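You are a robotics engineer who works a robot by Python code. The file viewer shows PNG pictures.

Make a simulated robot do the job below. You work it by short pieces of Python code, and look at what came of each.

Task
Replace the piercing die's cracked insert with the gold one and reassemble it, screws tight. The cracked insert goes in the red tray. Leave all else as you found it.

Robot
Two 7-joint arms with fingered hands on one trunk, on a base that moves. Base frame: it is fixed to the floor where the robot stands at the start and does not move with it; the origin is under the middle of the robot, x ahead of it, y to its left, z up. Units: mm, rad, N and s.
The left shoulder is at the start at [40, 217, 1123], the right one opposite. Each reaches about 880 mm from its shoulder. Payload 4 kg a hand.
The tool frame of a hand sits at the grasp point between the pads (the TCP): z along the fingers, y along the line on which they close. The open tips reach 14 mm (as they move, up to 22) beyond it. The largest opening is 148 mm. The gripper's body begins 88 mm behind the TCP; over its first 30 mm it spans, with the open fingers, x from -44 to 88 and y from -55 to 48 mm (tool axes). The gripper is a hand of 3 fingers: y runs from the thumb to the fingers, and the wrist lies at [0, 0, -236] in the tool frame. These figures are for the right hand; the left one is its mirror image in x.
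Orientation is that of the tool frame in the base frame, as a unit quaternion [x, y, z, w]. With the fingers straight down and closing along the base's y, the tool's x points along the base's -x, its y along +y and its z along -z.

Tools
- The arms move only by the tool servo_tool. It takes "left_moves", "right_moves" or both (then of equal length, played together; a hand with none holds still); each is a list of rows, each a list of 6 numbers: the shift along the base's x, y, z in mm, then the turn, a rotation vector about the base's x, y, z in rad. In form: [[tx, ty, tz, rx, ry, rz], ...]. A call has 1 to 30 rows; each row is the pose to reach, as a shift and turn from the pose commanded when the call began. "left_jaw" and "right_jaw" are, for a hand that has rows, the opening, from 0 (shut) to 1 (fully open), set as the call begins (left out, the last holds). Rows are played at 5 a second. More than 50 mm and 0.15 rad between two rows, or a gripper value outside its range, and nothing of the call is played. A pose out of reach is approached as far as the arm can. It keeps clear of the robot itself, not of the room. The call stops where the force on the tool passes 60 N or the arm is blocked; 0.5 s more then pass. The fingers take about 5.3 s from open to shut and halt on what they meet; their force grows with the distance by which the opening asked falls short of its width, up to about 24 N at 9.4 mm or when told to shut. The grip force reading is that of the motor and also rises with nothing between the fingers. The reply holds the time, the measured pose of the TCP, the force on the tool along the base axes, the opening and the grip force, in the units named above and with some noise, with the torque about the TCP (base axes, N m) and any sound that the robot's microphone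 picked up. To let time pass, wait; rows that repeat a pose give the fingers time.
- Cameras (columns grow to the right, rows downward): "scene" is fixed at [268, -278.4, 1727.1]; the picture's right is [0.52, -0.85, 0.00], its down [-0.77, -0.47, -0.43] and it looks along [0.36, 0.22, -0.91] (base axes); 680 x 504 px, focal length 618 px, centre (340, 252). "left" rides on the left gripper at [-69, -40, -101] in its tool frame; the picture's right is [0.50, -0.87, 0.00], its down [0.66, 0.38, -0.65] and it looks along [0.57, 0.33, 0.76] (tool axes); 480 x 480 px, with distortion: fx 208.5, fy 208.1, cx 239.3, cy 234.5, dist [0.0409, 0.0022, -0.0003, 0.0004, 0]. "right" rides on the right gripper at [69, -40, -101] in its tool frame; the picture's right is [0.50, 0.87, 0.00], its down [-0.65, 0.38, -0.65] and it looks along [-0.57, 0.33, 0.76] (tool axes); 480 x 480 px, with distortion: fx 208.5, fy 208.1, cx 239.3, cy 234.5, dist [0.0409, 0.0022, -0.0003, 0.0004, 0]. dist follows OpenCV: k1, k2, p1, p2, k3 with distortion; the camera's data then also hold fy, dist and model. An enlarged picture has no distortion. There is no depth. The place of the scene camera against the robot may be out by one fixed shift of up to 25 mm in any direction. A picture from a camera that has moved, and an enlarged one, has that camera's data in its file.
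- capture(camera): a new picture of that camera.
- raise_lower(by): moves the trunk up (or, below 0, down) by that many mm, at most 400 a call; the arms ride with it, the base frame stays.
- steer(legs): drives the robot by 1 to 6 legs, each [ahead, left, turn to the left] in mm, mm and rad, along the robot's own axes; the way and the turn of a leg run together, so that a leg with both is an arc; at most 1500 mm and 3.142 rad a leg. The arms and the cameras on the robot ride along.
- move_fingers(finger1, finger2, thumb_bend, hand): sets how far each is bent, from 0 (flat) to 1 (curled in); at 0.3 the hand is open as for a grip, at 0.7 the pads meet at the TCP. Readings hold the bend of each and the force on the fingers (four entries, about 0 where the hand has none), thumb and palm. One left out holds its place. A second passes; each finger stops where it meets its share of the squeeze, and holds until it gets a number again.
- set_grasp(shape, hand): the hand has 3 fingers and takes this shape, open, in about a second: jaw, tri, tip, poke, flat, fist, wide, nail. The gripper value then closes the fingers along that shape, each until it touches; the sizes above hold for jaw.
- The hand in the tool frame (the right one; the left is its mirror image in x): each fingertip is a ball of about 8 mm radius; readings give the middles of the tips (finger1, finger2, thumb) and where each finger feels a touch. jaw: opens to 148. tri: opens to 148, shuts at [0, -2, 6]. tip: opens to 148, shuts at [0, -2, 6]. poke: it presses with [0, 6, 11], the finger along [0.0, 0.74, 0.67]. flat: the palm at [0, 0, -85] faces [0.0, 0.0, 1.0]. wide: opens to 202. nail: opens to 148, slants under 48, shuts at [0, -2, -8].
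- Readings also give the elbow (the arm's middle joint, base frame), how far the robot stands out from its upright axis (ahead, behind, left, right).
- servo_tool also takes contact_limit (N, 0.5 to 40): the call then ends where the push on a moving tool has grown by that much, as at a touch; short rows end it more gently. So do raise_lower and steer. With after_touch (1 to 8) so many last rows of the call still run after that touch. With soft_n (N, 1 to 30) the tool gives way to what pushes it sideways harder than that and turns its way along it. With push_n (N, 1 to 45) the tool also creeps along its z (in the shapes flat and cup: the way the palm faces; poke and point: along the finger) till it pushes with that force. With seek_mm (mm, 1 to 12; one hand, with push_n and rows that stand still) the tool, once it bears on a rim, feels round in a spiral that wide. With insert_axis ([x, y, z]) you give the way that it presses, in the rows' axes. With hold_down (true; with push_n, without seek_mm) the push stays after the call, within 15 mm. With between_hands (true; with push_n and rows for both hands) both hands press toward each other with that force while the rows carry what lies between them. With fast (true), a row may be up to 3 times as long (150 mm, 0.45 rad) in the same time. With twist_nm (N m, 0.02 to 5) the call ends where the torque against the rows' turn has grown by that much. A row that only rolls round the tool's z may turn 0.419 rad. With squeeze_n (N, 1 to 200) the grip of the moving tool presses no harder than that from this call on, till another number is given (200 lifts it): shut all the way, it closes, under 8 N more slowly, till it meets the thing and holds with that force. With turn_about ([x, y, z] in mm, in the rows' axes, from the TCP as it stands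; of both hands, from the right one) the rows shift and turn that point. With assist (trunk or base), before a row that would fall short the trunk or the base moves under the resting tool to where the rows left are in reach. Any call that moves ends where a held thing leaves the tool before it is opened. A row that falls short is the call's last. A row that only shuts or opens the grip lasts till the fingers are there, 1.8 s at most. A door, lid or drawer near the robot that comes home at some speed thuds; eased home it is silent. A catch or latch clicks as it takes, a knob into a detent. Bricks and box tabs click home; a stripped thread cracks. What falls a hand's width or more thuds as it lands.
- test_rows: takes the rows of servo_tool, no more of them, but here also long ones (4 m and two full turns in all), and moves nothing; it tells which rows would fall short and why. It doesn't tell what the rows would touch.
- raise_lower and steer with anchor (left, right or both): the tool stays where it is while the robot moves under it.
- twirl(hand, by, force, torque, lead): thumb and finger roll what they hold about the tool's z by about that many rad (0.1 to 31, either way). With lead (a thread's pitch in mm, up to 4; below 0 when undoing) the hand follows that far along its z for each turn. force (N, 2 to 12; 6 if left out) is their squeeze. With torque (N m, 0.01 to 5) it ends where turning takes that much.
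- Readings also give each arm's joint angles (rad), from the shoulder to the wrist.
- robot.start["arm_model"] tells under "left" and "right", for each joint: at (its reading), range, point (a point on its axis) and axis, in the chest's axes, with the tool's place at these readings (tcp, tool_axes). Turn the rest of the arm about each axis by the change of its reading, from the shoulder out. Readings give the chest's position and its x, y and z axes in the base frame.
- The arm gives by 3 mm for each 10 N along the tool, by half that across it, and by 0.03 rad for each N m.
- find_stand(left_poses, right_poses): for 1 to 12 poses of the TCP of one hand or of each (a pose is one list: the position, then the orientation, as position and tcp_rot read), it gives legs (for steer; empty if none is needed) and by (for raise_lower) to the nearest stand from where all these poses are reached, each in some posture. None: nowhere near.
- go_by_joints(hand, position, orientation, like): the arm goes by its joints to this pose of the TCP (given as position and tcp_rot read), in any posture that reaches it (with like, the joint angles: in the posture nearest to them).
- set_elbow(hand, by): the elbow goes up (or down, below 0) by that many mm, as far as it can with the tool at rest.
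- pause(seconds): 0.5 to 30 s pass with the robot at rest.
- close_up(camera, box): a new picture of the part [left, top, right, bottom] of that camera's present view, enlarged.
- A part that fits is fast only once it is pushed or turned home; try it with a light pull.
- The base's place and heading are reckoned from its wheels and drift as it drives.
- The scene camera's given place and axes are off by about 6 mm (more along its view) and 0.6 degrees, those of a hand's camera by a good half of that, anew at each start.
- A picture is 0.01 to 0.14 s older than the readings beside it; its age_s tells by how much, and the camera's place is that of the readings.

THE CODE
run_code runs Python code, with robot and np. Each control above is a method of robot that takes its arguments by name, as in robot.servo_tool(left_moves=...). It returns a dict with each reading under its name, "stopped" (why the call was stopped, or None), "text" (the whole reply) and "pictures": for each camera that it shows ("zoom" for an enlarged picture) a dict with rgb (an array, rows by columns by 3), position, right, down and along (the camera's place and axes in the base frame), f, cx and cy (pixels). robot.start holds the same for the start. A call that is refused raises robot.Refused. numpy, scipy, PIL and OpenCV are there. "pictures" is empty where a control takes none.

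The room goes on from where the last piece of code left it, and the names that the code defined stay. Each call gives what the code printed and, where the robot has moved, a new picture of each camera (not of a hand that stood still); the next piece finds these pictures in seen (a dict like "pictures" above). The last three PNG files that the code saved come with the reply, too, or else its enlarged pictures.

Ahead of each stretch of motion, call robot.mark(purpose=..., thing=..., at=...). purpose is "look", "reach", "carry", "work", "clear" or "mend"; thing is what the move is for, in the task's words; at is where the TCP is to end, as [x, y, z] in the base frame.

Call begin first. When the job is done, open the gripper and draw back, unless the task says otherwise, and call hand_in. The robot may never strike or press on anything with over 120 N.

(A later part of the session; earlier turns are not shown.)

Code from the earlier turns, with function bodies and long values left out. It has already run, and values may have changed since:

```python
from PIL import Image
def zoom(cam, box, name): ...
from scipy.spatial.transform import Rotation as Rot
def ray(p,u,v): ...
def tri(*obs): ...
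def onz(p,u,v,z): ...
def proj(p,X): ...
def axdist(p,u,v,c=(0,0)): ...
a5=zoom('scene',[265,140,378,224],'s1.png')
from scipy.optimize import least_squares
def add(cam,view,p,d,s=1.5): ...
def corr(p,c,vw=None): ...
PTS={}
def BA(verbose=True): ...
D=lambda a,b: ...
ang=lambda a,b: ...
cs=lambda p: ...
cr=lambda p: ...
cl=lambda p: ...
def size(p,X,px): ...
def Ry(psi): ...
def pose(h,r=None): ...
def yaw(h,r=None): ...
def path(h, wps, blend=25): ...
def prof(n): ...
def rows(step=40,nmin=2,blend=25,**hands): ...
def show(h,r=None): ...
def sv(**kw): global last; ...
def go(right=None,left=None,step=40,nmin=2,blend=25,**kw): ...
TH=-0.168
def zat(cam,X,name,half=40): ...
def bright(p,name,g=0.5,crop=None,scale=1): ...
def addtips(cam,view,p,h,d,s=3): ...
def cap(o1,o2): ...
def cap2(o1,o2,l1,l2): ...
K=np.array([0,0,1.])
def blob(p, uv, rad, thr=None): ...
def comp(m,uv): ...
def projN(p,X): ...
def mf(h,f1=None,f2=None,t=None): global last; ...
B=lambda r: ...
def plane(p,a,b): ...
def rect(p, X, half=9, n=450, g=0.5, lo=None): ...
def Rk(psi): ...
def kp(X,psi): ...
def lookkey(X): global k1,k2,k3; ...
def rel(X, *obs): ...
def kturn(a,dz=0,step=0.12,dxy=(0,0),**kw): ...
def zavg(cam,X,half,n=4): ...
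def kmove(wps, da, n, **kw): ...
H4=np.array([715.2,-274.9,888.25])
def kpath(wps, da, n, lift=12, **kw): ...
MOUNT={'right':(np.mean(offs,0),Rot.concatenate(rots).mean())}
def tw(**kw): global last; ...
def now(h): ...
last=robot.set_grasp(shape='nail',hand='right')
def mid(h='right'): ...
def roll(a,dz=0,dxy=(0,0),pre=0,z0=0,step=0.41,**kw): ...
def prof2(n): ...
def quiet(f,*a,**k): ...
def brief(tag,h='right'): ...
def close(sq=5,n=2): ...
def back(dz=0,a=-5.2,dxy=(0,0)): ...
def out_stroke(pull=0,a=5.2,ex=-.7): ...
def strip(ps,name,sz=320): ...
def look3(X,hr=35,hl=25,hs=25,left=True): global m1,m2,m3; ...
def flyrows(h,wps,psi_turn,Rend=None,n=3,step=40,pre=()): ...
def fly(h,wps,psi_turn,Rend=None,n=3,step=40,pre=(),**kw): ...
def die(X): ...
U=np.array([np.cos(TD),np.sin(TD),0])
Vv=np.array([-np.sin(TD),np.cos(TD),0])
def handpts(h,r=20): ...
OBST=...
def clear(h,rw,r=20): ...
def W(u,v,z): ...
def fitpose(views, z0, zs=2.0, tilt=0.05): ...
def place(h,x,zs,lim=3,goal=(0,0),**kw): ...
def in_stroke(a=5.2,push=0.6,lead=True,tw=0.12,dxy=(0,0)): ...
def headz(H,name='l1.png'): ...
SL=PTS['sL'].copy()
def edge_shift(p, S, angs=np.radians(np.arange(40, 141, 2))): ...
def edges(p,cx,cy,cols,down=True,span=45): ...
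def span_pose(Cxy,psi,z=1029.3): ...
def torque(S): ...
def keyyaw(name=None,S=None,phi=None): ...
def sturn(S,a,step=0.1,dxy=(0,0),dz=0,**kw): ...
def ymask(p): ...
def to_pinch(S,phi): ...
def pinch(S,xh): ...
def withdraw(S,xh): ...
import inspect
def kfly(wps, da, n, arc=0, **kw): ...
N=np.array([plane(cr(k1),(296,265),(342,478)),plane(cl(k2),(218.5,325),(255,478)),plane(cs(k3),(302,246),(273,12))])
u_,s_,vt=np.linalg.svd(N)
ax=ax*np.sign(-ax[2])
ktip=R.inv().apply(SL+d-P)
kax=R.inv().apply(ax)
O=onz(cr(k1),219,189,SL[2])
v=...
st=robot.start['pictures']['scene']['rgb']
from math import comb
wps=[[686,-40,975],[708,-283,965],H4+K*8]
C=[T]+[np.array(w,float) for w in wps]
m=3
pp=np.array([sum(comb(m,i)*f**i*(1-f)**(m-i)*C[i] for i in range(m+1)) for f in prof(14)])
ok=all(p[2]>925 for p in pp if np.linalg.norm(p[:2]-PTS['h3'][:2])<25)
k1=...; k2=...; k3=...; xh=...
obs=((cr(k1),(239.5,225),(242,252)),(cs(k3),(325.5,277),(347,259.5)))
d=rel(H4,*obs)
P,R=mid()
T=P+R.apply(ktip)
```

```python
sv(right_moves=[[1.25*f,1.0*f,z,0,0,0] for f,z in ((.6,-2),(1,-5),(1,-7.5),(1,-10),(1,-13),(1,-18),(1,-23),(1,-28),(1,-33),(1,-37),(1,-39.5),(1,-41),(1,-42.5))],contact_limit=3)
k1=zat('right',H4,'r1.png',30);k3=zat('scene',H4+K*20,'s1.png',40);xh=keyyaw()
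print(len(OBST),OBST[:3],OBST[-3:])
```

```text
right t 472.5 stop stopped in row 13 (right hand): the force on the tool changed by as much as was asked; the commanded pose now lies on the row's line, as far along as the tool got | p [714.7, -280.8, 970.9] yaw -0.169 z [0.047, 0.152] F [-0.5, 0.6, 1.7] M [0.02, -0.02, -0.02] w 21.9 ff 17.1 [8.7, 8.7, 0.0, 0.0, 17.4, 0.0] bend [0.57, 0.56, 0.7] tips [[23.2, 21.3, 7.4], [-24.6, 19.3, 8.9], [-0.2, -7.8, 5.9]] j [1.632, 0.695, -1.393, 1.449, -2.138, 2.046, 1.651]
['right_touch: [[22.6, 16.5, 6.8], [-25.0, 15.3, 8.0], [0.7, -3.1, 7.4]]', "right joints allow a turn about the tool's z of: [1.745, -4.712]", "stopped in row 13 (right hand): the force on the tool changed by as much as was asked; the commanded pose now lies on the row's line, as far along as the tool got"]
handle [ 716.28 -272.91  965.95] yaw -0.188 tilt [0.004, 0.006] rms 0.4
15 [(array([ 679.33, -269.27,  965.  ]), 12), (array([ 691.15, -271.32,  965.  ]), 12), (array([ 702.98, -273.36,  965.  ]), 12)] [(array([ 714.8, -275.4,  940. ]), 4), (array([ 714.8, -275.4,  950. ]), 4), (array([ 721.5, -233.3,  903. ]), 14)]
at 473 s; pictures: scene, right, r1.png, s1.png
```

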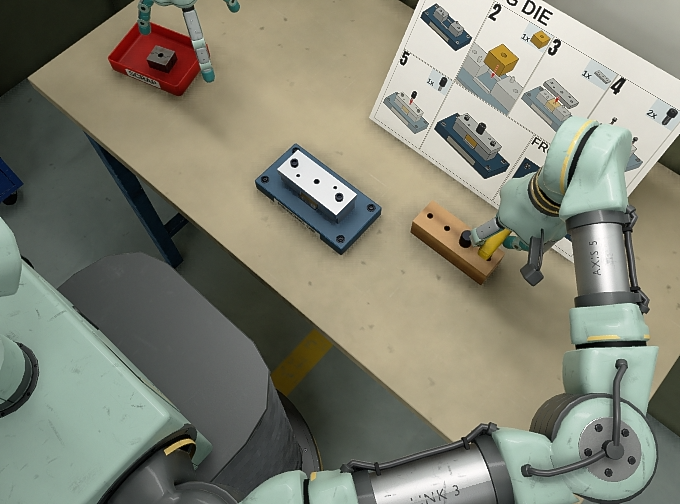

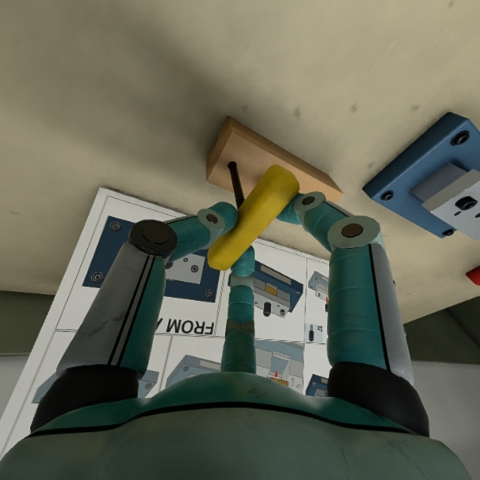

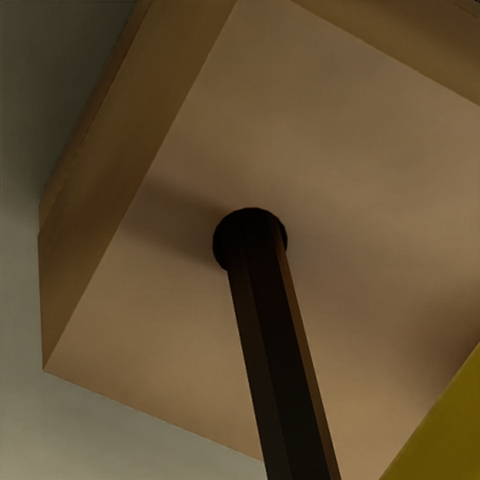

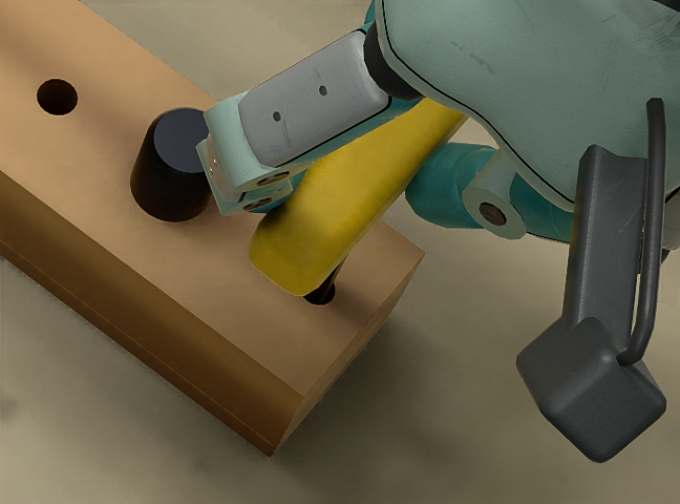

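```python
quiet(sv,right_moves=[[-1.2,-5.5,0,0.04,-0.007,0.012]]);brief('upright')
robot.mark(purpose='clear',thing='hex key',at=[714.0,-280.0,1005.0])
quiet(mf,'right',B(44),B(44),B(44));brief('open');print(last['right_fingertips'])
xh=keyyaw('r2.png')
```

```text
upright t 473.2 p [ 712.9 -286.5  970.8] yaw -0.16 F [-0.5, -0.8, 1.5] M [0.06, -0.04, 0.01] w 21.9 [8.8, 8.6, 0.1, 0.1, 17.0, 0.0] touch [[22.8, 15.4, 7.3], [-25.4, 15.2, 8.1], [0.4, -2.9, 6.6]] None 
open t 474.5 p [ 713.  -286.1  970.8] yaw -0.16 F [-0.16, -0.07, 0.27] M [-0.01, -0.01, 0.0] w 62.6 [0.1, 0.1, 0.1, 0.1, 0.0, 0.0] touch None None 
[[38.8, 22.3, 6.1], [-39.4, 23.4, 5.9], [0.2, -45.6, 6.3]]
handle [ 714.65 -279.04  965.35] yaw -0.157 tilt [0.015, -0.003] rms 0.4
at 475 s; pictures: scene, right, r2.png
```

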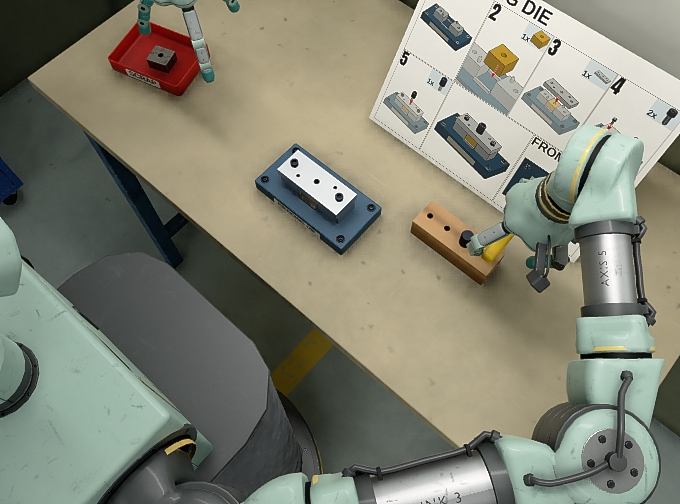

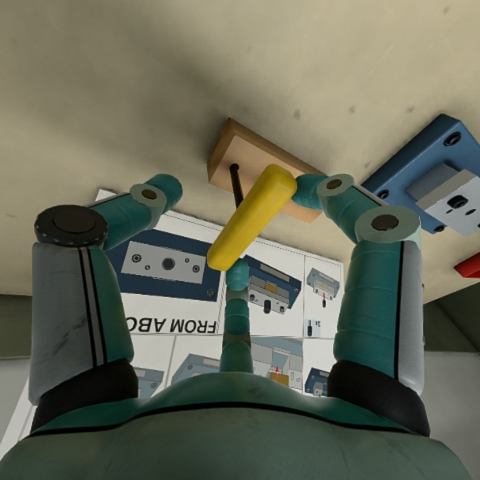

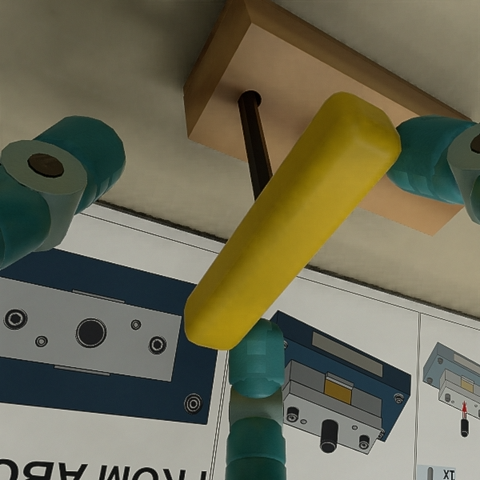

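```python
e=np.array([np.cos(xh[3]),np.sin(xh[3]),0]);Hc=np.r_[xh[:2],965]
OBST=[(Hc+e*s,12) for s in np.arange(-36,37,12)]+[(H4+(Hc-H4)*f,4) for f in np.arange(0,1,.13)]+[(np.array([721.5,-233.3,903]),14)]
Rp=Rot.from_rotvec(-0.04*U)*Ry(TH-np.pi/3)
H3=np.array([721.5,-233.3,888.3])
pre=H3+Vv*24+K*60
P,R=mid()
wps=[P+[0,0,62],H3+Vv*34+K*165,pre]
rw=flyrows('right',wps,TH-np.pi/3-yaw('right'),Rp,n=12,step=30)
print(len(rw),clear('right',rw,45));print((P+np.array(rw)[:,:3]).round(0))
print(robot.test_rows(right_moves=rw)['text'])
sc=robot.capture(camera='scene')['pictures']['scene']
a=onz(cs(sc),371,120,848);b=onz(cs(sc),576,261,848);print(a,b,(a-H3)@U,(b-H3)@U)
```

```text
12 [-6.  2. 15. 23. 23. 23. 23. 22. 20. 17. 19. 19.]
[[ 713. -286.  976.]
 [ 713. -284.  988.]
 [ 714. -277. 1002.]
 [ 716. -268. 1013.]
 [ 718. -256. 1020.]
 [ 720. -244. 1022.]
 [ 722. -232. 1019.]
 [ 724. -221. 1010.]
 [ 725. -213.  995.]
 [ 726. -209.  974.]
 [ 726. -209.  956.]
 [ 726. -210.  948.]]
every row is in reach
right fingertips at the last pose, as now bent (base frame): [[733.0, -166.0, 940.0], [760.0, -239.0, 943.0], [683.0, -226.0, 943.0]]
[871.44  20.31 848.  ] [ 804.33 -394.    848.  ] 104.60049567823987 108.97279782927887
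at 475 s; pictures: scene
```

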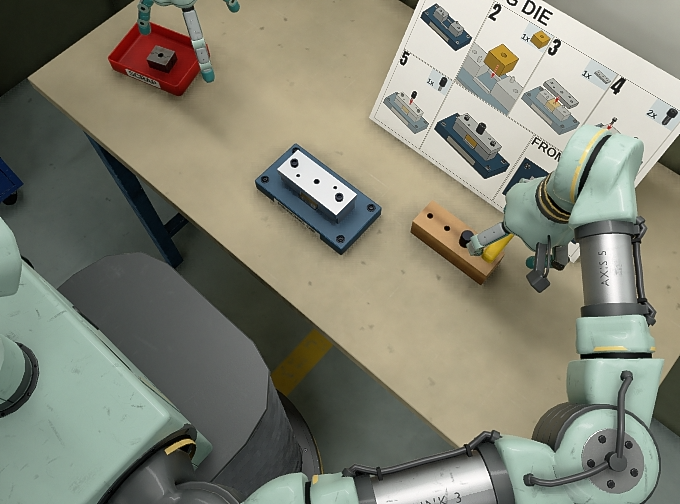

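```python
pr=[[0.7,4,2,0,0,0],[1.6,9,14,0,0,0]]
wps=[P+[2,12,62],H3+Vv*34+K*150,pre]
rw=flyrows('right',wps,TH-np.pi/3-yaw('right'),Rp,n=11,step=30,pre=pr)
c=clear('right',rw,45);print(len(rw),c)
if c[2:].min()>8:
    robot.mark(purpose='reach',thing='punch',at=[720.9,-232.0,909.0])
    sv(right_moves=rw)
    Xp=H3+K*18
    k1=zat('right',Xp,'r1.png',45);k3=zat('scene',Xp,'s1.png',30);bright(k1,'r1.png',.6);bright(k3,'s1.png',.6)
```

```text
13 [-3.  7. 10. 16. 19. 20. 19. 19. 19. 18. 16. 19. 19.]
right t 478.3 stop None | p [724.6, -210.3, 948.8] yaw -1.211 z [-0.012, -0.035] F [-0.5, -0.6, 1.0] M [0.01, -0.01, -0.01] w 62.6 ff 0.1 [0.0, 0.0, 0.1, 0.0, 0.0, 0.1] bend [0.5, 0.5, 0.5] tips [[38.8, 22.3, 6.1], [-39.2, 21.7, 5.7], [0.2, -45.6, 6.3]] j [1.593, 0.463, -1.389, 1.426, -2.407, 2.25, 2.756]
["right joints allow a turn about the tool's z of: [0.524, -5.934]"]
at 478 s; pictures: scene, right, r1.png, s1.png
```

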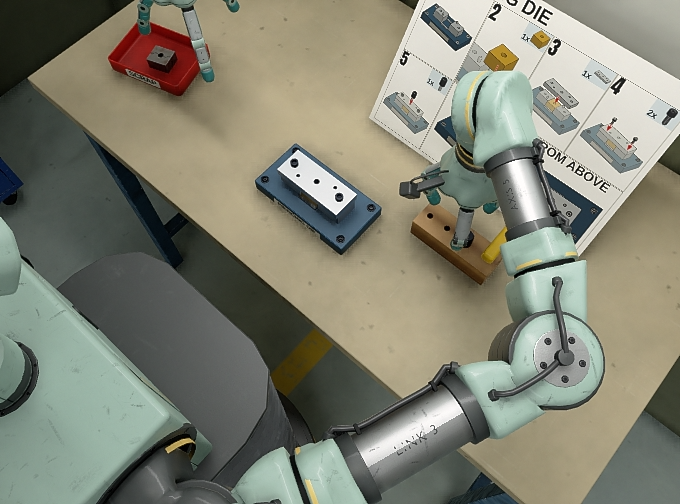

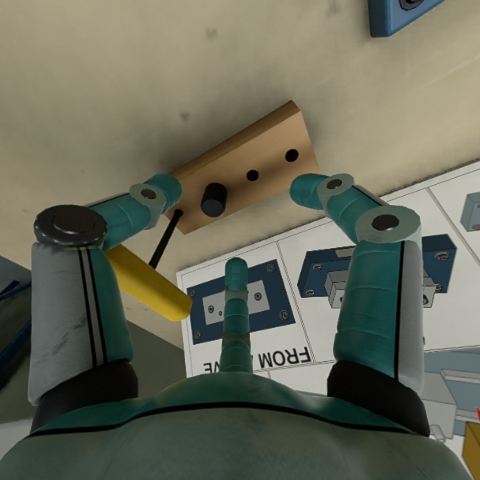

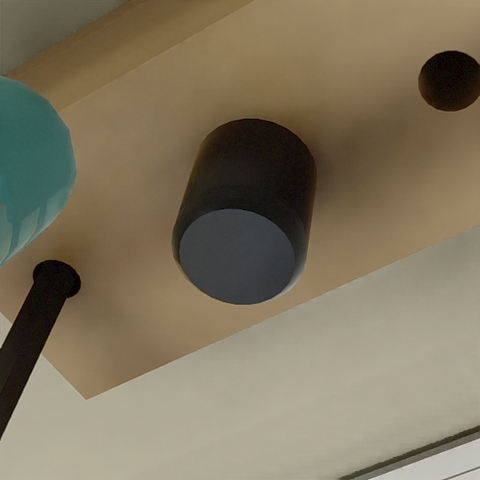

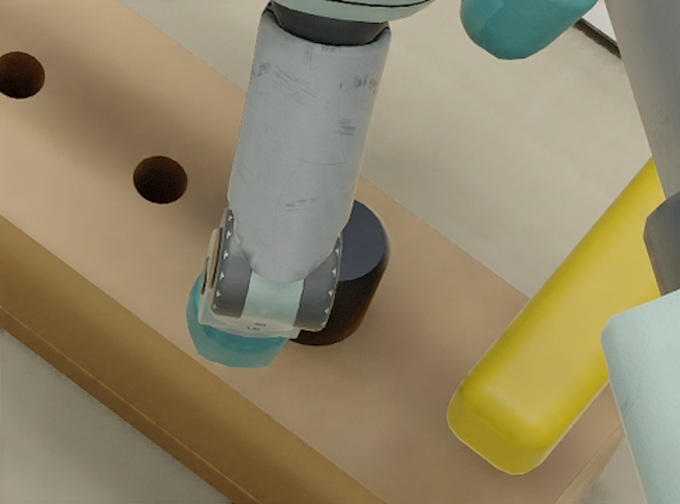

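```python
q=cr(k1);Pt=onz(q,237,256,911.9);print(Pt,onz(q,450,80,888.3)-PTS['h2'],onz(q,57,279,888.3)-PTS['h4'])
Pk=k1['position']-now('right')[1].apply(MOUNT['right'][0]);print(Pk,mid()[0],Pt-Pk)
quiet(mf,'right',B(24),B(24),B(24));brief('narrow');print(last['right_fingertips'])
ds=[]
for i in range(4):
    p=robot.capture(camera='right')['pictures']['right'];ds.append(p['position']-k1['position'])
print(np.round(ds,1))
zat('scene',H3+K*50,'s1.png',60)
```

```text
[ 721.06 -232.62  911.9 ] [-0.09  0.01 -0.03] [ 0.18 -0.18 -0.01]
[ 725.47 -209.47  949.71] [ 725.04 -209.88  949.26] [ -4.42 -23.15 -37.81]
narrow t 479.2 p [ 725.  -210.   949.3] yaw -1.21 F [-0.04, -0.07, -0.02] M [0.0, 0.01, 0.0] w 28.5 [0.1, 0.0, 0.0, 0.0, 0.0, 0.0] touch None None 
[[21.5, 13.1, 5.9], [-22.5, 12.5, 5.7], [0.2, -25.0, 6.1]]
[[ 0.  -0.1  0. ]
 [ 0.  -0.1  0. ]
 [ 0.  -0.1  0. ]
 [ 0.  -0.1  0. ]]
at 479 s; pictures: scene, right, s1.png
```

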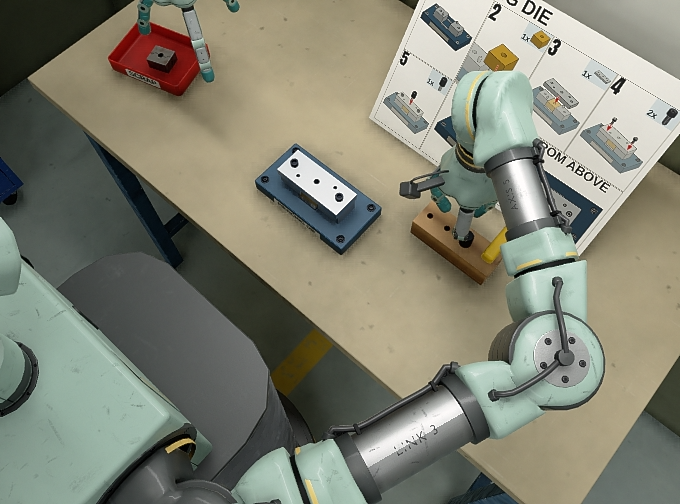

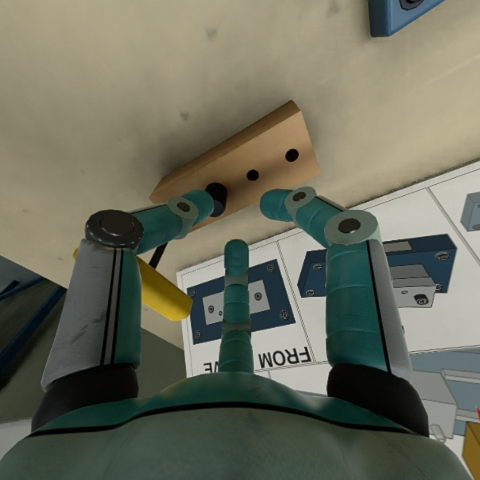

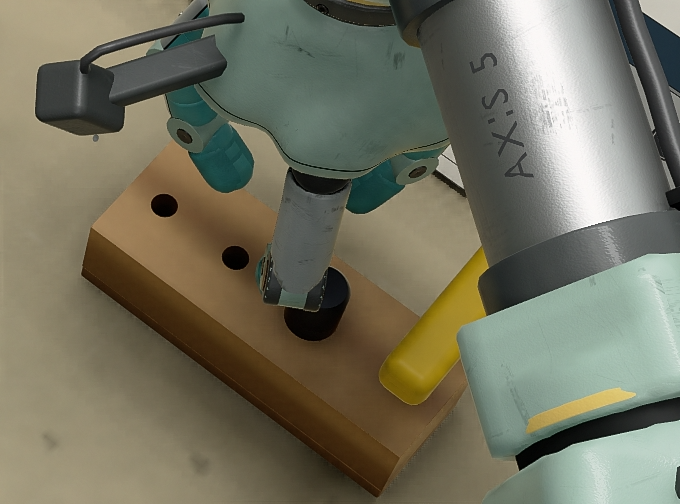

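```python
dx,dy=-4.3,-22.7
sv(right_moves=[[dx*f,dy*f,z,0,0,0] for f,z in ((.25,-2.5),(.6,-7),(.88,-13),(1,-20),(1,-28),(1,-35),(1,-40.5))],contact_limit=2.5,squeeze_n=14)
k1=zat('right',H3+K*20,'r1.png',50);k3=zat('scene',H3+K*50,'s1.png',45);bright(k1,'r1.png',.6)
```

```text
right t 481.8 stop None | p [721.8, -232.9, 907.9] yaw -1.211 z [-0.012, -0.035] F [0.4, -0.6, 1.1] M [-0.01, -0.01, 0.0] w 27.5 ff 0.0 [0.0, 0.0, 0.0, 0.0, 0.0, 0.0] bend [0.61, 0.61, 0.62] tips [[20.4, 12.5, 6.7], [-22.5, 12.5, 5.7], [0.2, -25.0, 6.1]] j [1.51, 0.517, -1.384, 1.457, -2.426, 2.18, 2.766]
["right joints allow a turn about the tool's z of: [0.524, -5.934]"]
at 482 s; pictures: scene, right, s1.png, r1.png
```

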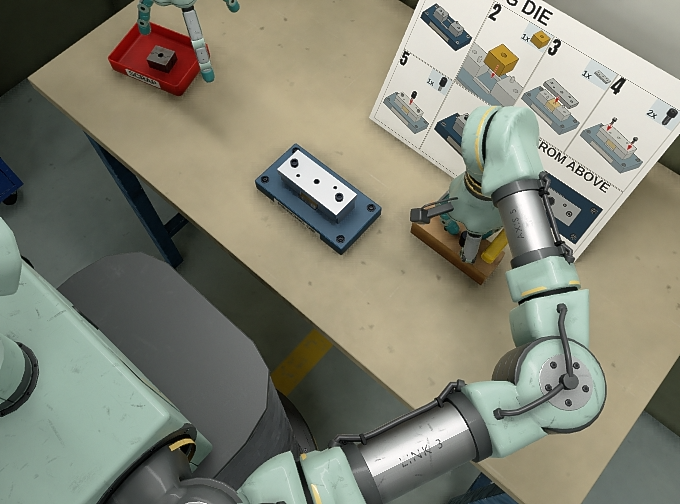

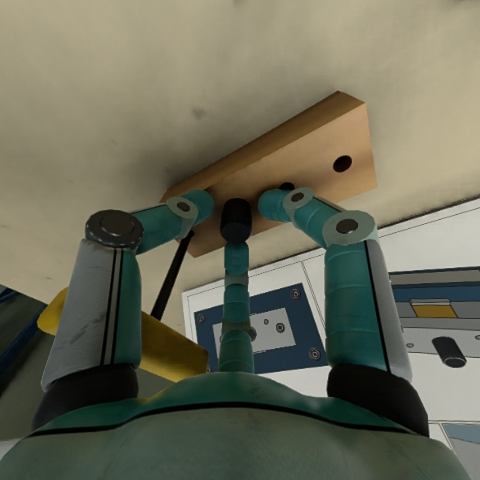

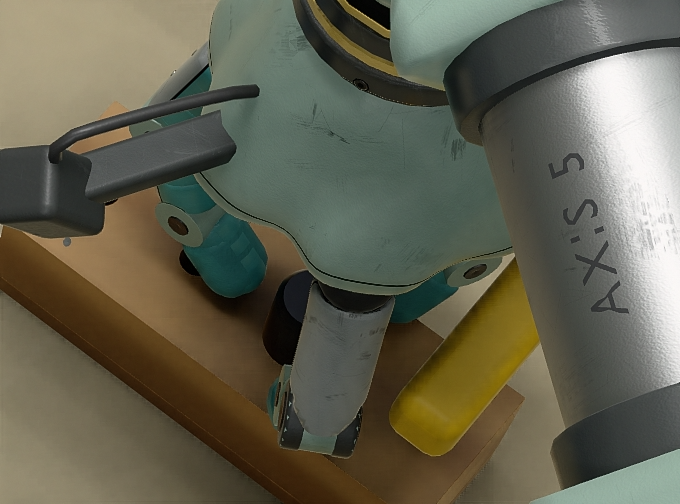

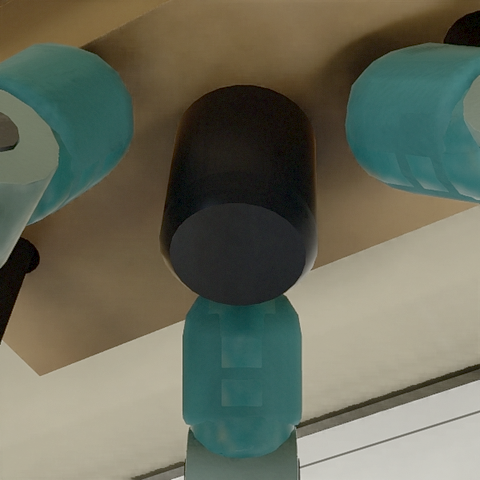

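```python
P,R=now('right');print(R.inv().apply(onz(cr(k1),238,254,911.9)-P))
quiet(mf,'right',0.7,0.7,0.7);brief('grip');print(last['right_fingertips'])
k1=zat('right',H3+K*20,'r1.png',50);bright(k1,'r1.png',.6)
```

```text
[-0.67 -0.28 -3.78]
grip t 483.2 p [ 719.4 -233.6  909.5] yaw -1.21 F [-1.47, -0.73, 1.31] M [0.08, 0.01, 0.03] w 10.9 [8.1, 2.8, 0.1, 0.0, 10.9, 0.0] touch [[11.7, 8.0, 11.8], [-9.3, 7.3, 9.8], [0.8, -5.5, 8.0]] None 
[[15.4, 9.5, 10.3], [-14.5, 8.9, 8.9], [-0.1, -10.9, 8.2]]
at 483 s; pictures: scene, right, r1.png
```

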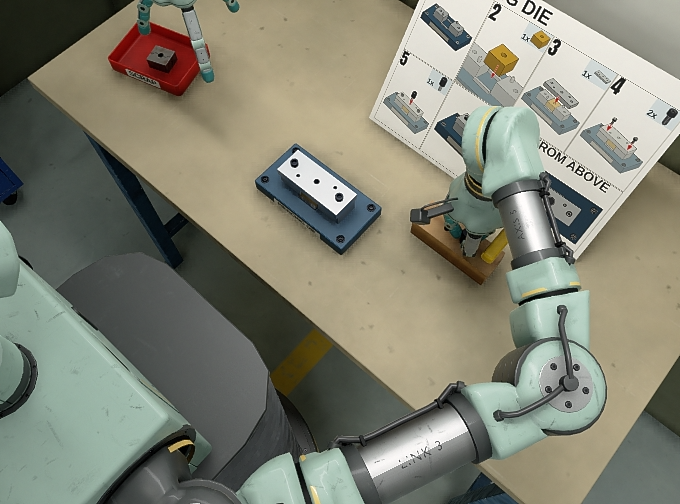

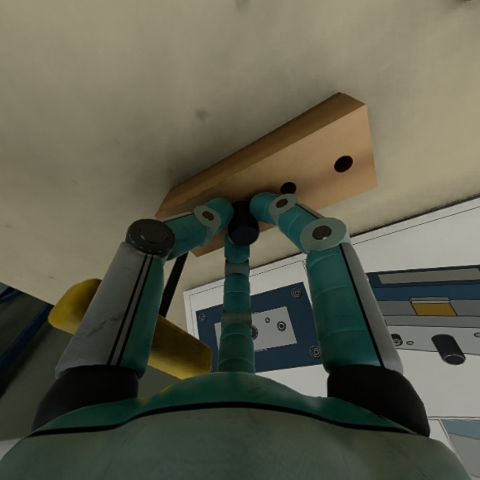

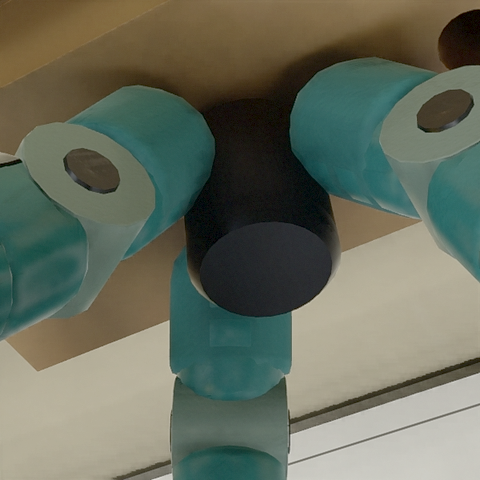

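```python
robot.mark(purpose='mend',thing='punch: even the grip',at=[720.9,-232.5,909.0])
last=robot.move_fingers(thumb_bend=float(B(16)),hand='right');brief('thumb');print(last['right_fingertips'],last['right_bend'])
k1=zat('right',H3+K*20,'r1.png',50);bright(k1,'r1.png',.6)
```

```text
thumb t 484.6 p [ 722.1 -232.3  908.5] yaw -1.21 F [-0.14, -0.21, 3.11] M [0.01, -0.06, 0.01] w 16.4 [1.7, 4.8, 0.1, 0.1, 0.0, 0.0] touch [[10.6, 4.4, 10.1], [-9.6, 7.1, 15.5], None] None 
[[15.5, 6.9, 9.3], [-12.3, 6.9, 10.0], [0.4, -19.9, 6.0]] [0.64, 0.65, 0.65]
at 485 s; pictures: scene, right, r1.png
```

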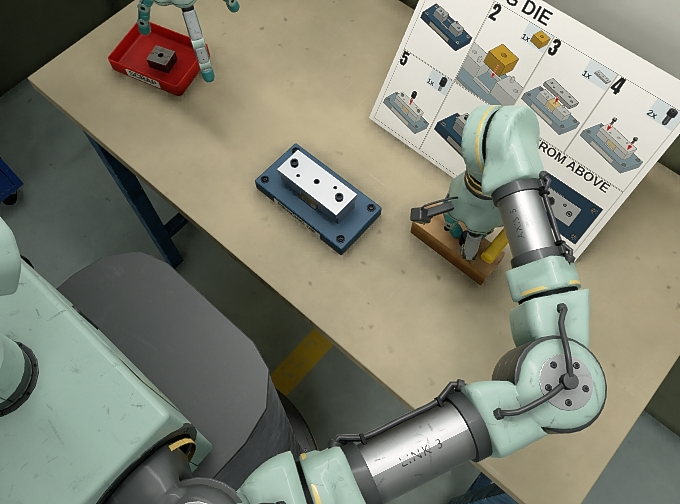

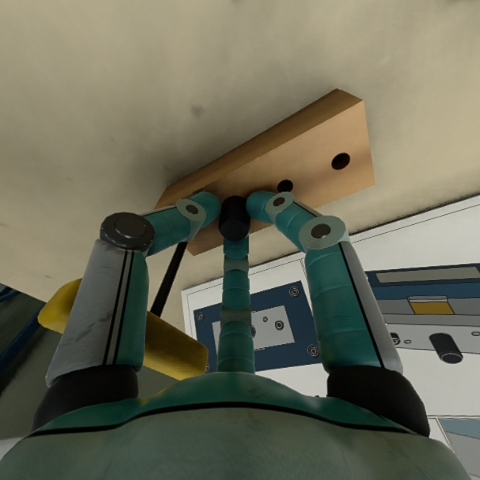

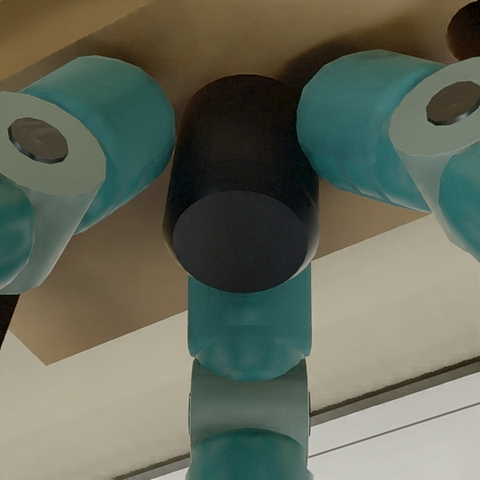

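```python
last=robot.move_fingers(thumb_bend=float(B(12)),hand='right');brief('thumb');print(last['right_fingertips'],last['right_bend'])
k1=zat('right',H3+K*20,'r1.png',50);bright(k1,'r1.png',.6)
```

```text
thumb t 485.5 p [ 720.5 -233.4  908.7] yaw -1.21 F [0.51, -0.76, 2.91] M [-0.02, -0.02, 0.04] w 13.1 [4.9, 6.3, 0.0, 0.0, 7.7, 0.1] touch [[11.6, 6.9, 12.0], [-7.8, 6.6, 12.0], [0.9, -7.9, 5.3]] None 
[[17.1, 9.1, 8.9], [-12.4, 8.9, 9.9], [0.5, -14.1, 6.0]] [0.63, 0.64, 0.67]
at 486 s; pictures: scene, right, r1.png
```

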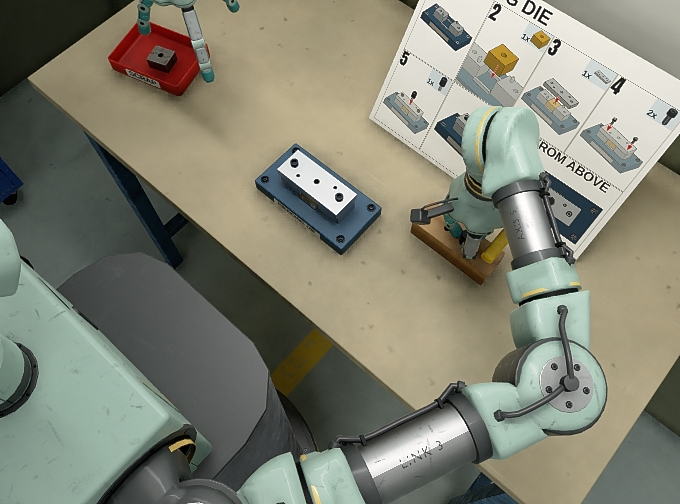

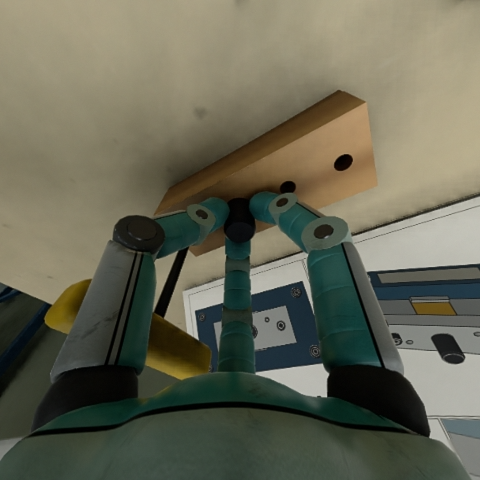

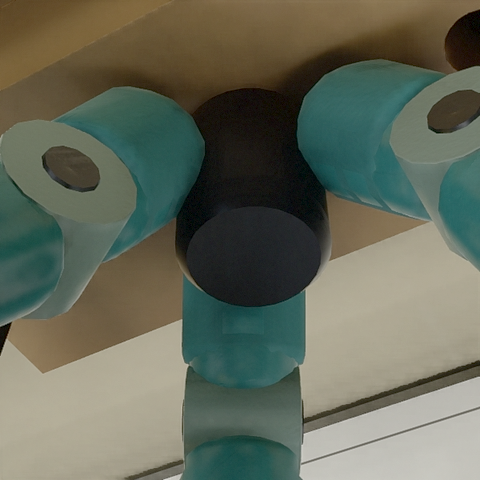

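```python
robot.mark(purpose='carry',thing='punch into the die',at=[682.4,11.4,932.0])
b0=zoom('scene',[400,195,515,290],'s0.png')
sv(right_moves=[[0,0.3*z/14,z,0,0,0] for z in (2,5,9,14)],contact_limit=6)
k1=zat('right',H3+K*25,'r1.png',50);bright(k1,'r1.png',.6);b1=zoom('scene',[400,195,515,290],'s1.png')
```

```text
right t 486.9 stop None | p [721.2, -232.6, 921.1] yaw -1.211 z [-0.009, -0.035] F [0.5, 0.1, -0.8] M [0.02, 0.0, 0.02] w 14.6 ff 3.0 [1.8, 2.3, 0.0, 0.0, 1.8, 0.1] bend [0.63, 0.65, 0.66] tips [[16.4, 7.7, 9.3], [-12.1, 7.6, 9.2], [0.3, -16.5, 5.8]] j [1.538, 0.517, -1.386, 1.459, -2.417, 2.201, 2.758]
['right_touch: [[10.6, 3.8, 9.2], [-6.5, 3.9, 10.4], [0.6, -10.2, 7.0]]', "right joints allow a turn about the tool's z of: [0.524, -5.934]"]
at 487 s; pictures: scene, right, s0.png, r1.png, s1.png
```

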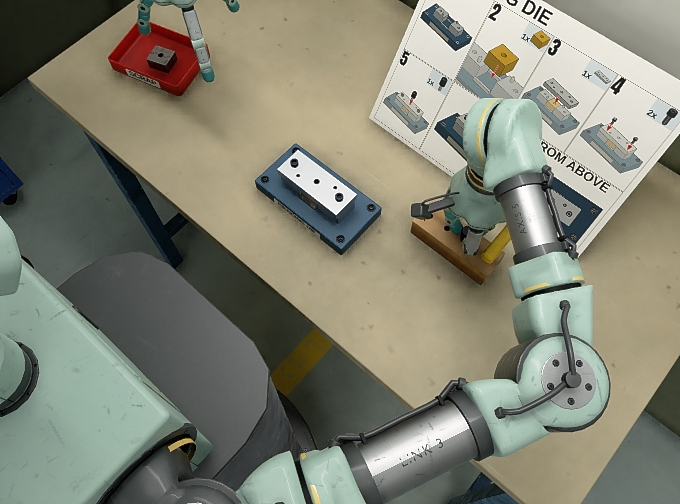

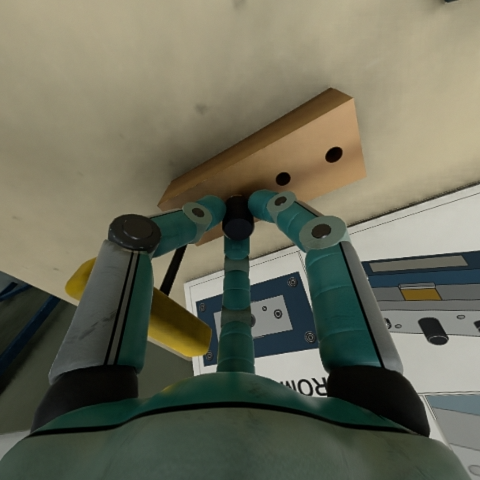

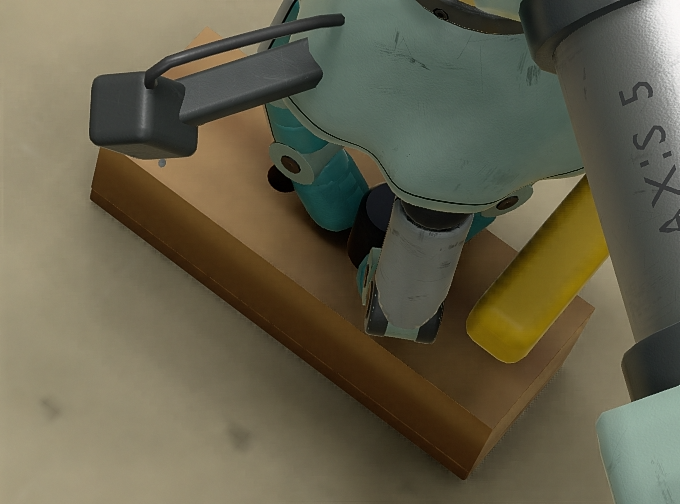

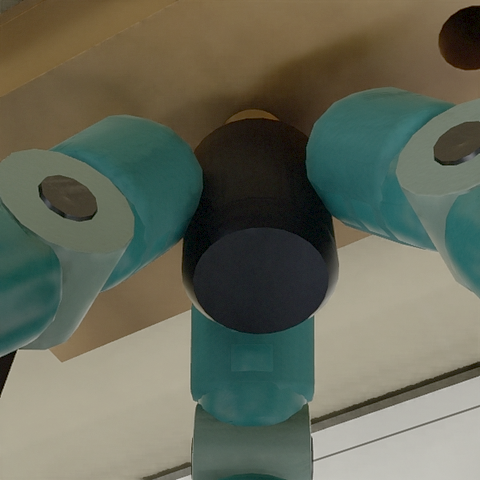

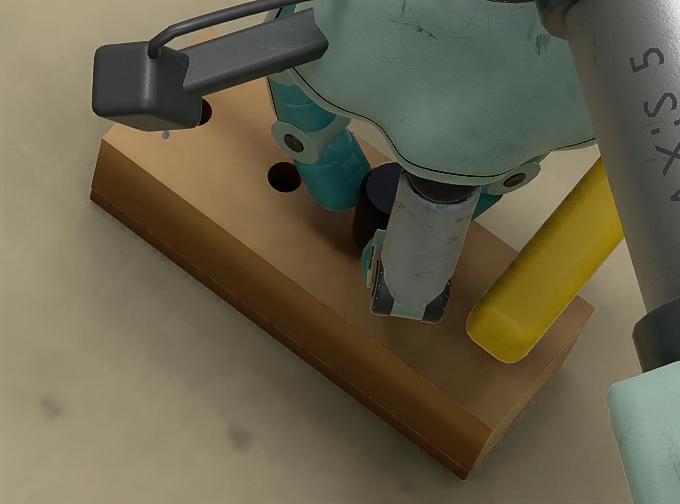

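```python
quiet(mf,'right',B(10),B(10),B(10));brief('firm');print(last['right_fingertips'],last['right_bend'])
k1=zat('right',H3+K*25,'r1.png',50);bright(k1,'r1.png',.6);b1=zoom('scene',[400,195,515,290],'s1.png')
```

```text
firm t 487.9 p [ 721.  -231.5  921.9] yaw -1.21 F [0.0, -0.1, -0.3] M [0.01, 0.01, 0.03] w 9.8 [2.5, 1.2, 0.0, 0.1, 3.2, 0.0] touch [[8.7, 8.3, 9.1], [-11.9, 8.2, 7.8], [-0.3, -3.2, 8.0]] None 
[[14.7, 9.4, 8.5], [-17.7, 8.5, 8.4], [0.6, -10.2, 6.4]] [0.64, 0.62, 0.7]
at 488 s; pictures: scene, right, r1.png, s1.png
```

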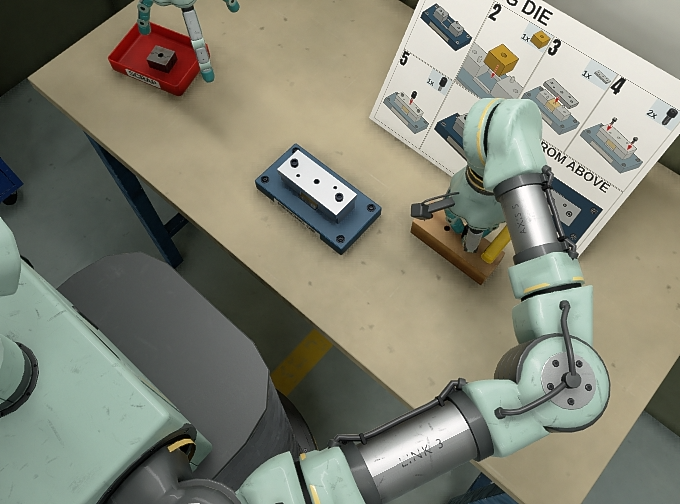

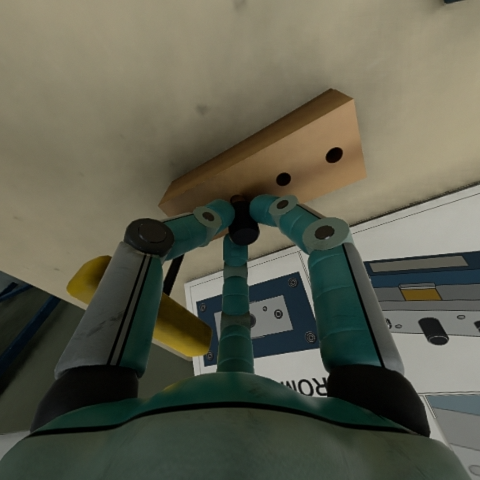

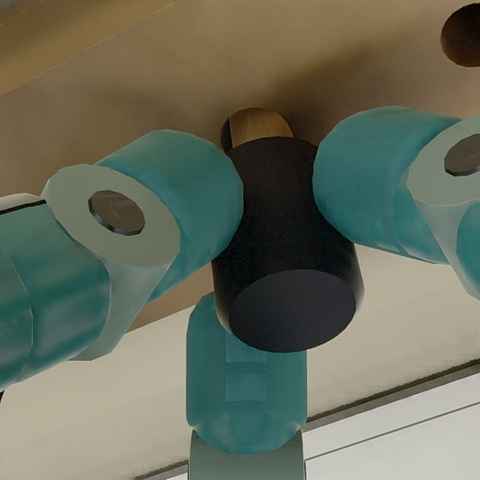

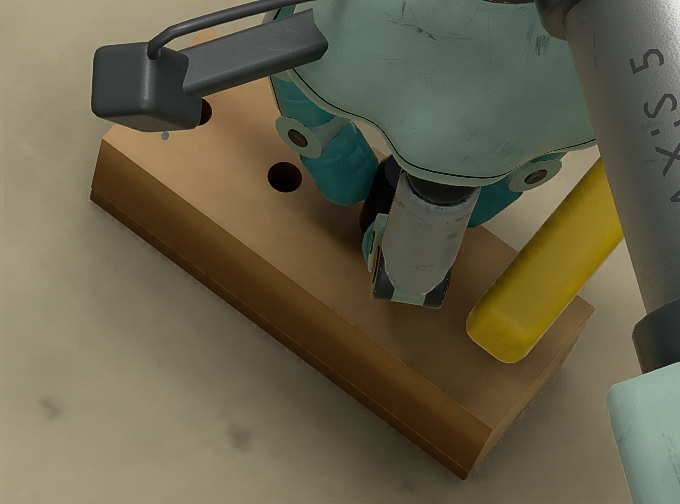

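```python
robot.mark(purpose='mend',thing='punch: set it back and grip anew',at=[720.9,-232.3,909.0])
sv(right_moves=[[-1.1,-0.1,-3.5,0,0,0],[-2.3,-0.2,-7,0,0,0],[-3.0,-0.3,-10,0,0,0]],contact_limit=2)
k1=zat('right',H3+K*22,'r1.png',50);bright(k1,'r1.png',.6);b1=zoom('scene',[400,195,515,290],'s1.png')
k4=zoom('right',[130,270,270,410],'r2.png');bright(k4,'r2.png',.6)
```

```text
right t 488.9 stop stopped in row 2 (right hand): the force on the tool changed by as much as was asked; the commanded pose now lies on the row's line, as far along as the tool got | p [720.1, -232.3, 920.4] yaw -1.210 z [-0.013, -0.037] F [-2.3, 0.4, -2.2] M [0.03, 0.02, 0.0] w 10.1 ff 3.3 [2.3, 1.0, 0.1, 0.1, 2.9, 0.0] bend [0.64, 0.63, 0.7] tips [[15.1, 10.1, 8.4], [-17.0, 8.9, 8.6], [0.3, -11.0, 6.3]] j [1.536, 0.517, -1.386, 1.459, -2.417, 2.199, 2.758]
['right_touch: [[8.7, 6.5, 8.6], [-11.2, 7.4, 7.7], [-0.2, -5.6, 7.6]]', "right joints allow a turn about the tool's z of: [0.524, -5.934]", "stopped in row 2 (right hand): the force on the tool changed by as much as was asked; the commanded pose now lies on the row's line, as far along as the tool got"]
at 489 s; pictures: scene, r1.png, s1.png, r2.png
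```

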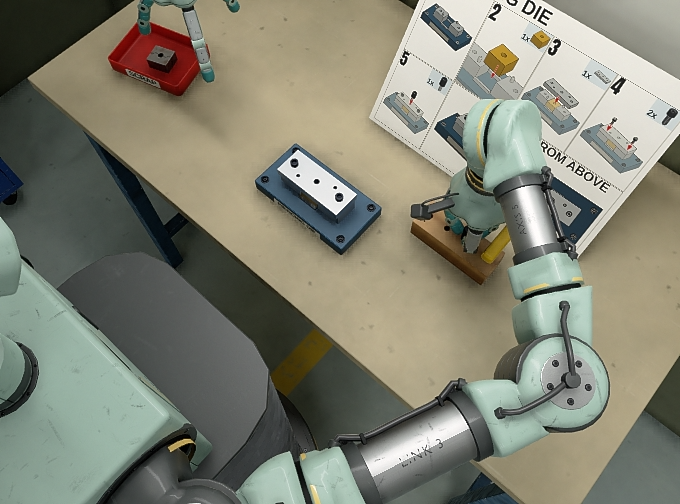

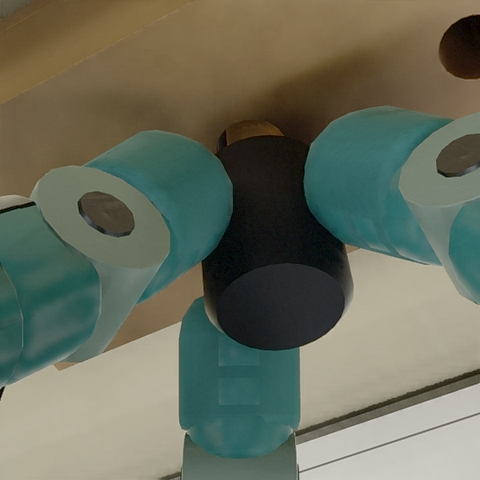

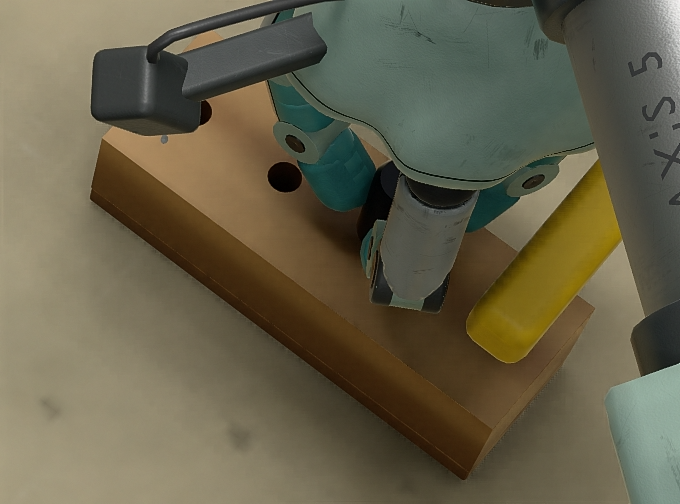

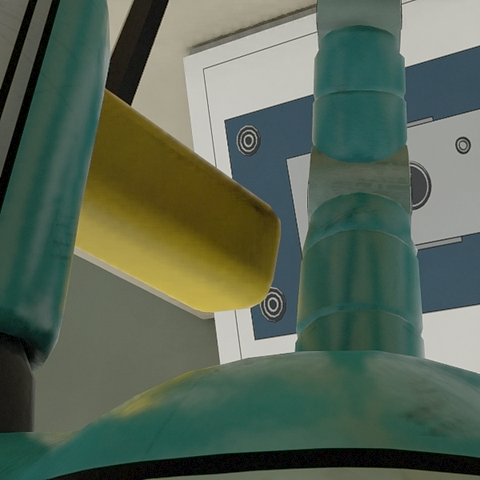

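```python
last=robot.set_grasp(shape='jaw',hand='right');brief('jaw');print(last['right_fingertips'],last['right_shape'],last.get('sound'))
k1=zat('right',H3+K*20,'r1.png',45);bright(k1,'r1.png',.6);b1=zoom('scene',[400,195,515,290],'s1.png')
print(proj(cr(k1),Pt))
```

```text
jaw t 489.8 p [ 722.8 -233.   920.2] yaw -1.21 F [-0.9, 0.0, 1.1] M [-0.01, 0.02, -0.03] w 138.0 [0.1, 0.0, 0.0, 0.1, 0.1, 0.1] touch None None 
[[69.5, 39.9, 6.1], [-69.5, 40.4, 5.5], [0.3, -81.3, 6.0]] jaw None
[239.2  250.06]
at 490 s; pictures: scene, right, r1.png, s1.png
```

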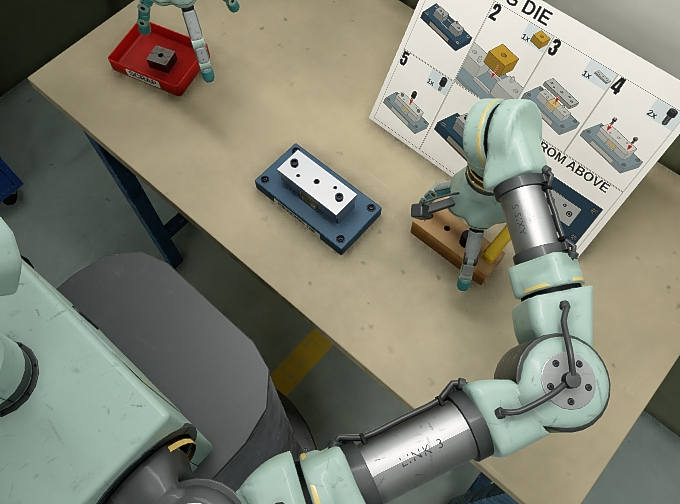

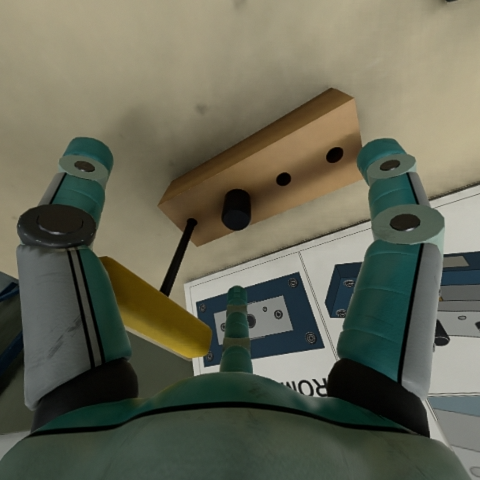

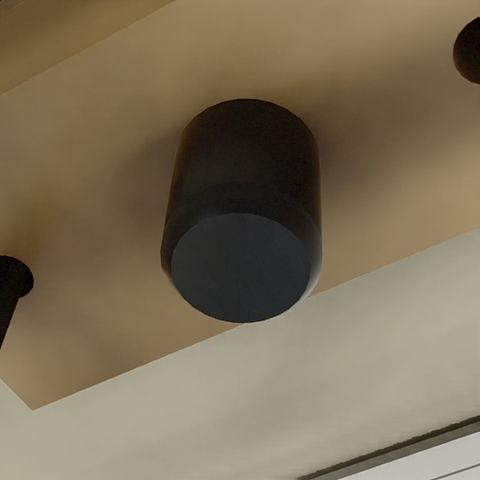

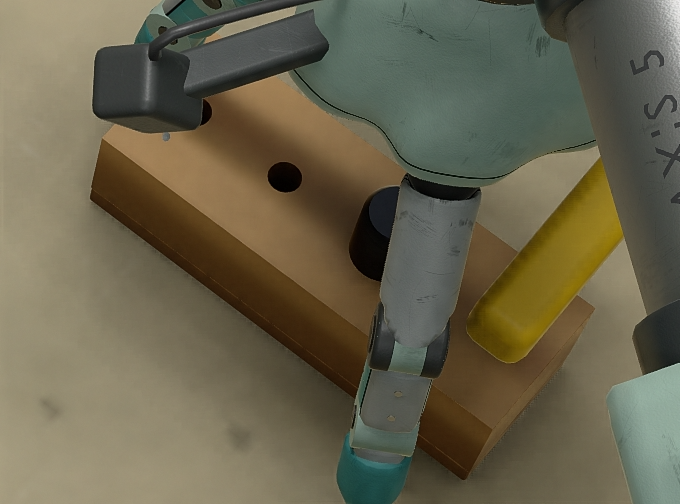

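```python
q=cr(k1);off=onz(q,33,409,888.3)-PTS['bfr'];print('corner off',off,onz(q,8,277,888.3)-PTS['h4'])
Pt2=onz(q,241,267,911.9);print('punch top',Pt2,Pt2-off)
P,R=now('right');print(P,mid()[0],R.inv().apply(Pt2-P),Pt2-P)
# base rim check
an=np.linspace(0,2*np.pi,60);ring=np.array([proj(q,np.r_[Pt2[:2]+10*np.array([np.cos(a),np.sin(a)]),888.3]) for a in an]);print(ring.min(0),ring.max(0))
```

```text
corner off [ 1.57 -0.7   0.02] [ 1.94 -0.58 -0.01]
punch top [ 723.18 -234.11  911.9 ] [ 721.6  -233.41  911.88]
[ 723.2  -233.36  920.84] [ 722.8  -232.98  920.22] [-0.44 -0.09  8.96] [-0.02 -0.74 -8.94]
[175.4   97.62] [319.99 221.46]
at 490 s; pictures: none, as the robot has not moved
```

```python
robot.mark(purpose='reach',thing='punch',at=[721.6,-233.2,908.5])
rw=[[0,-0.4*f,-11.5*f,0,0,0] for f in prof(18)];rw+=[rw[-1]]*7
sv(right_moves=[[float(x) for x in r] for r in rw],right_jaw=0,squeeze_n=15)
k1=zat('right',H3+K*20,'r1.png',50);bright(k1,'r1.png',.6)
```

```text
right t 499.9 stop None | p [722.5, -232.4, 921.1] yaw -1.211 z [-0.004, -0.034] F [-0.9, -0.4, 19.4] M [-0.03, 0.02, 0.0] w 15.4 ff 4.9 [9.1, 8.9, 0.0, 0.0, 10.3, 0.0] bend [0.68, 0.67, 0.65] tips [[11.2, 6.9, 5.7], [-12.4, 7.3, 5.3], [0.2, -15.1, 5.2]] j [1.531, 0.515, -1.382, 1.452, -2.421, 2.19, 2.758]
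['left_mean force: [0.12, -0.14, 0.02]', 'right_mean force: [-0.74, -0.46, 19.89]', 'right_touch: [[6.8, 3.4, 8.0], [-9.2, 4.6, 9.1], [-0.2, -11.7, 7.3]]', "right joints allow a turn about the tool's z of: [0.524, -5.934]"]
at 500 s; pictures: scene, right, r1.png
```

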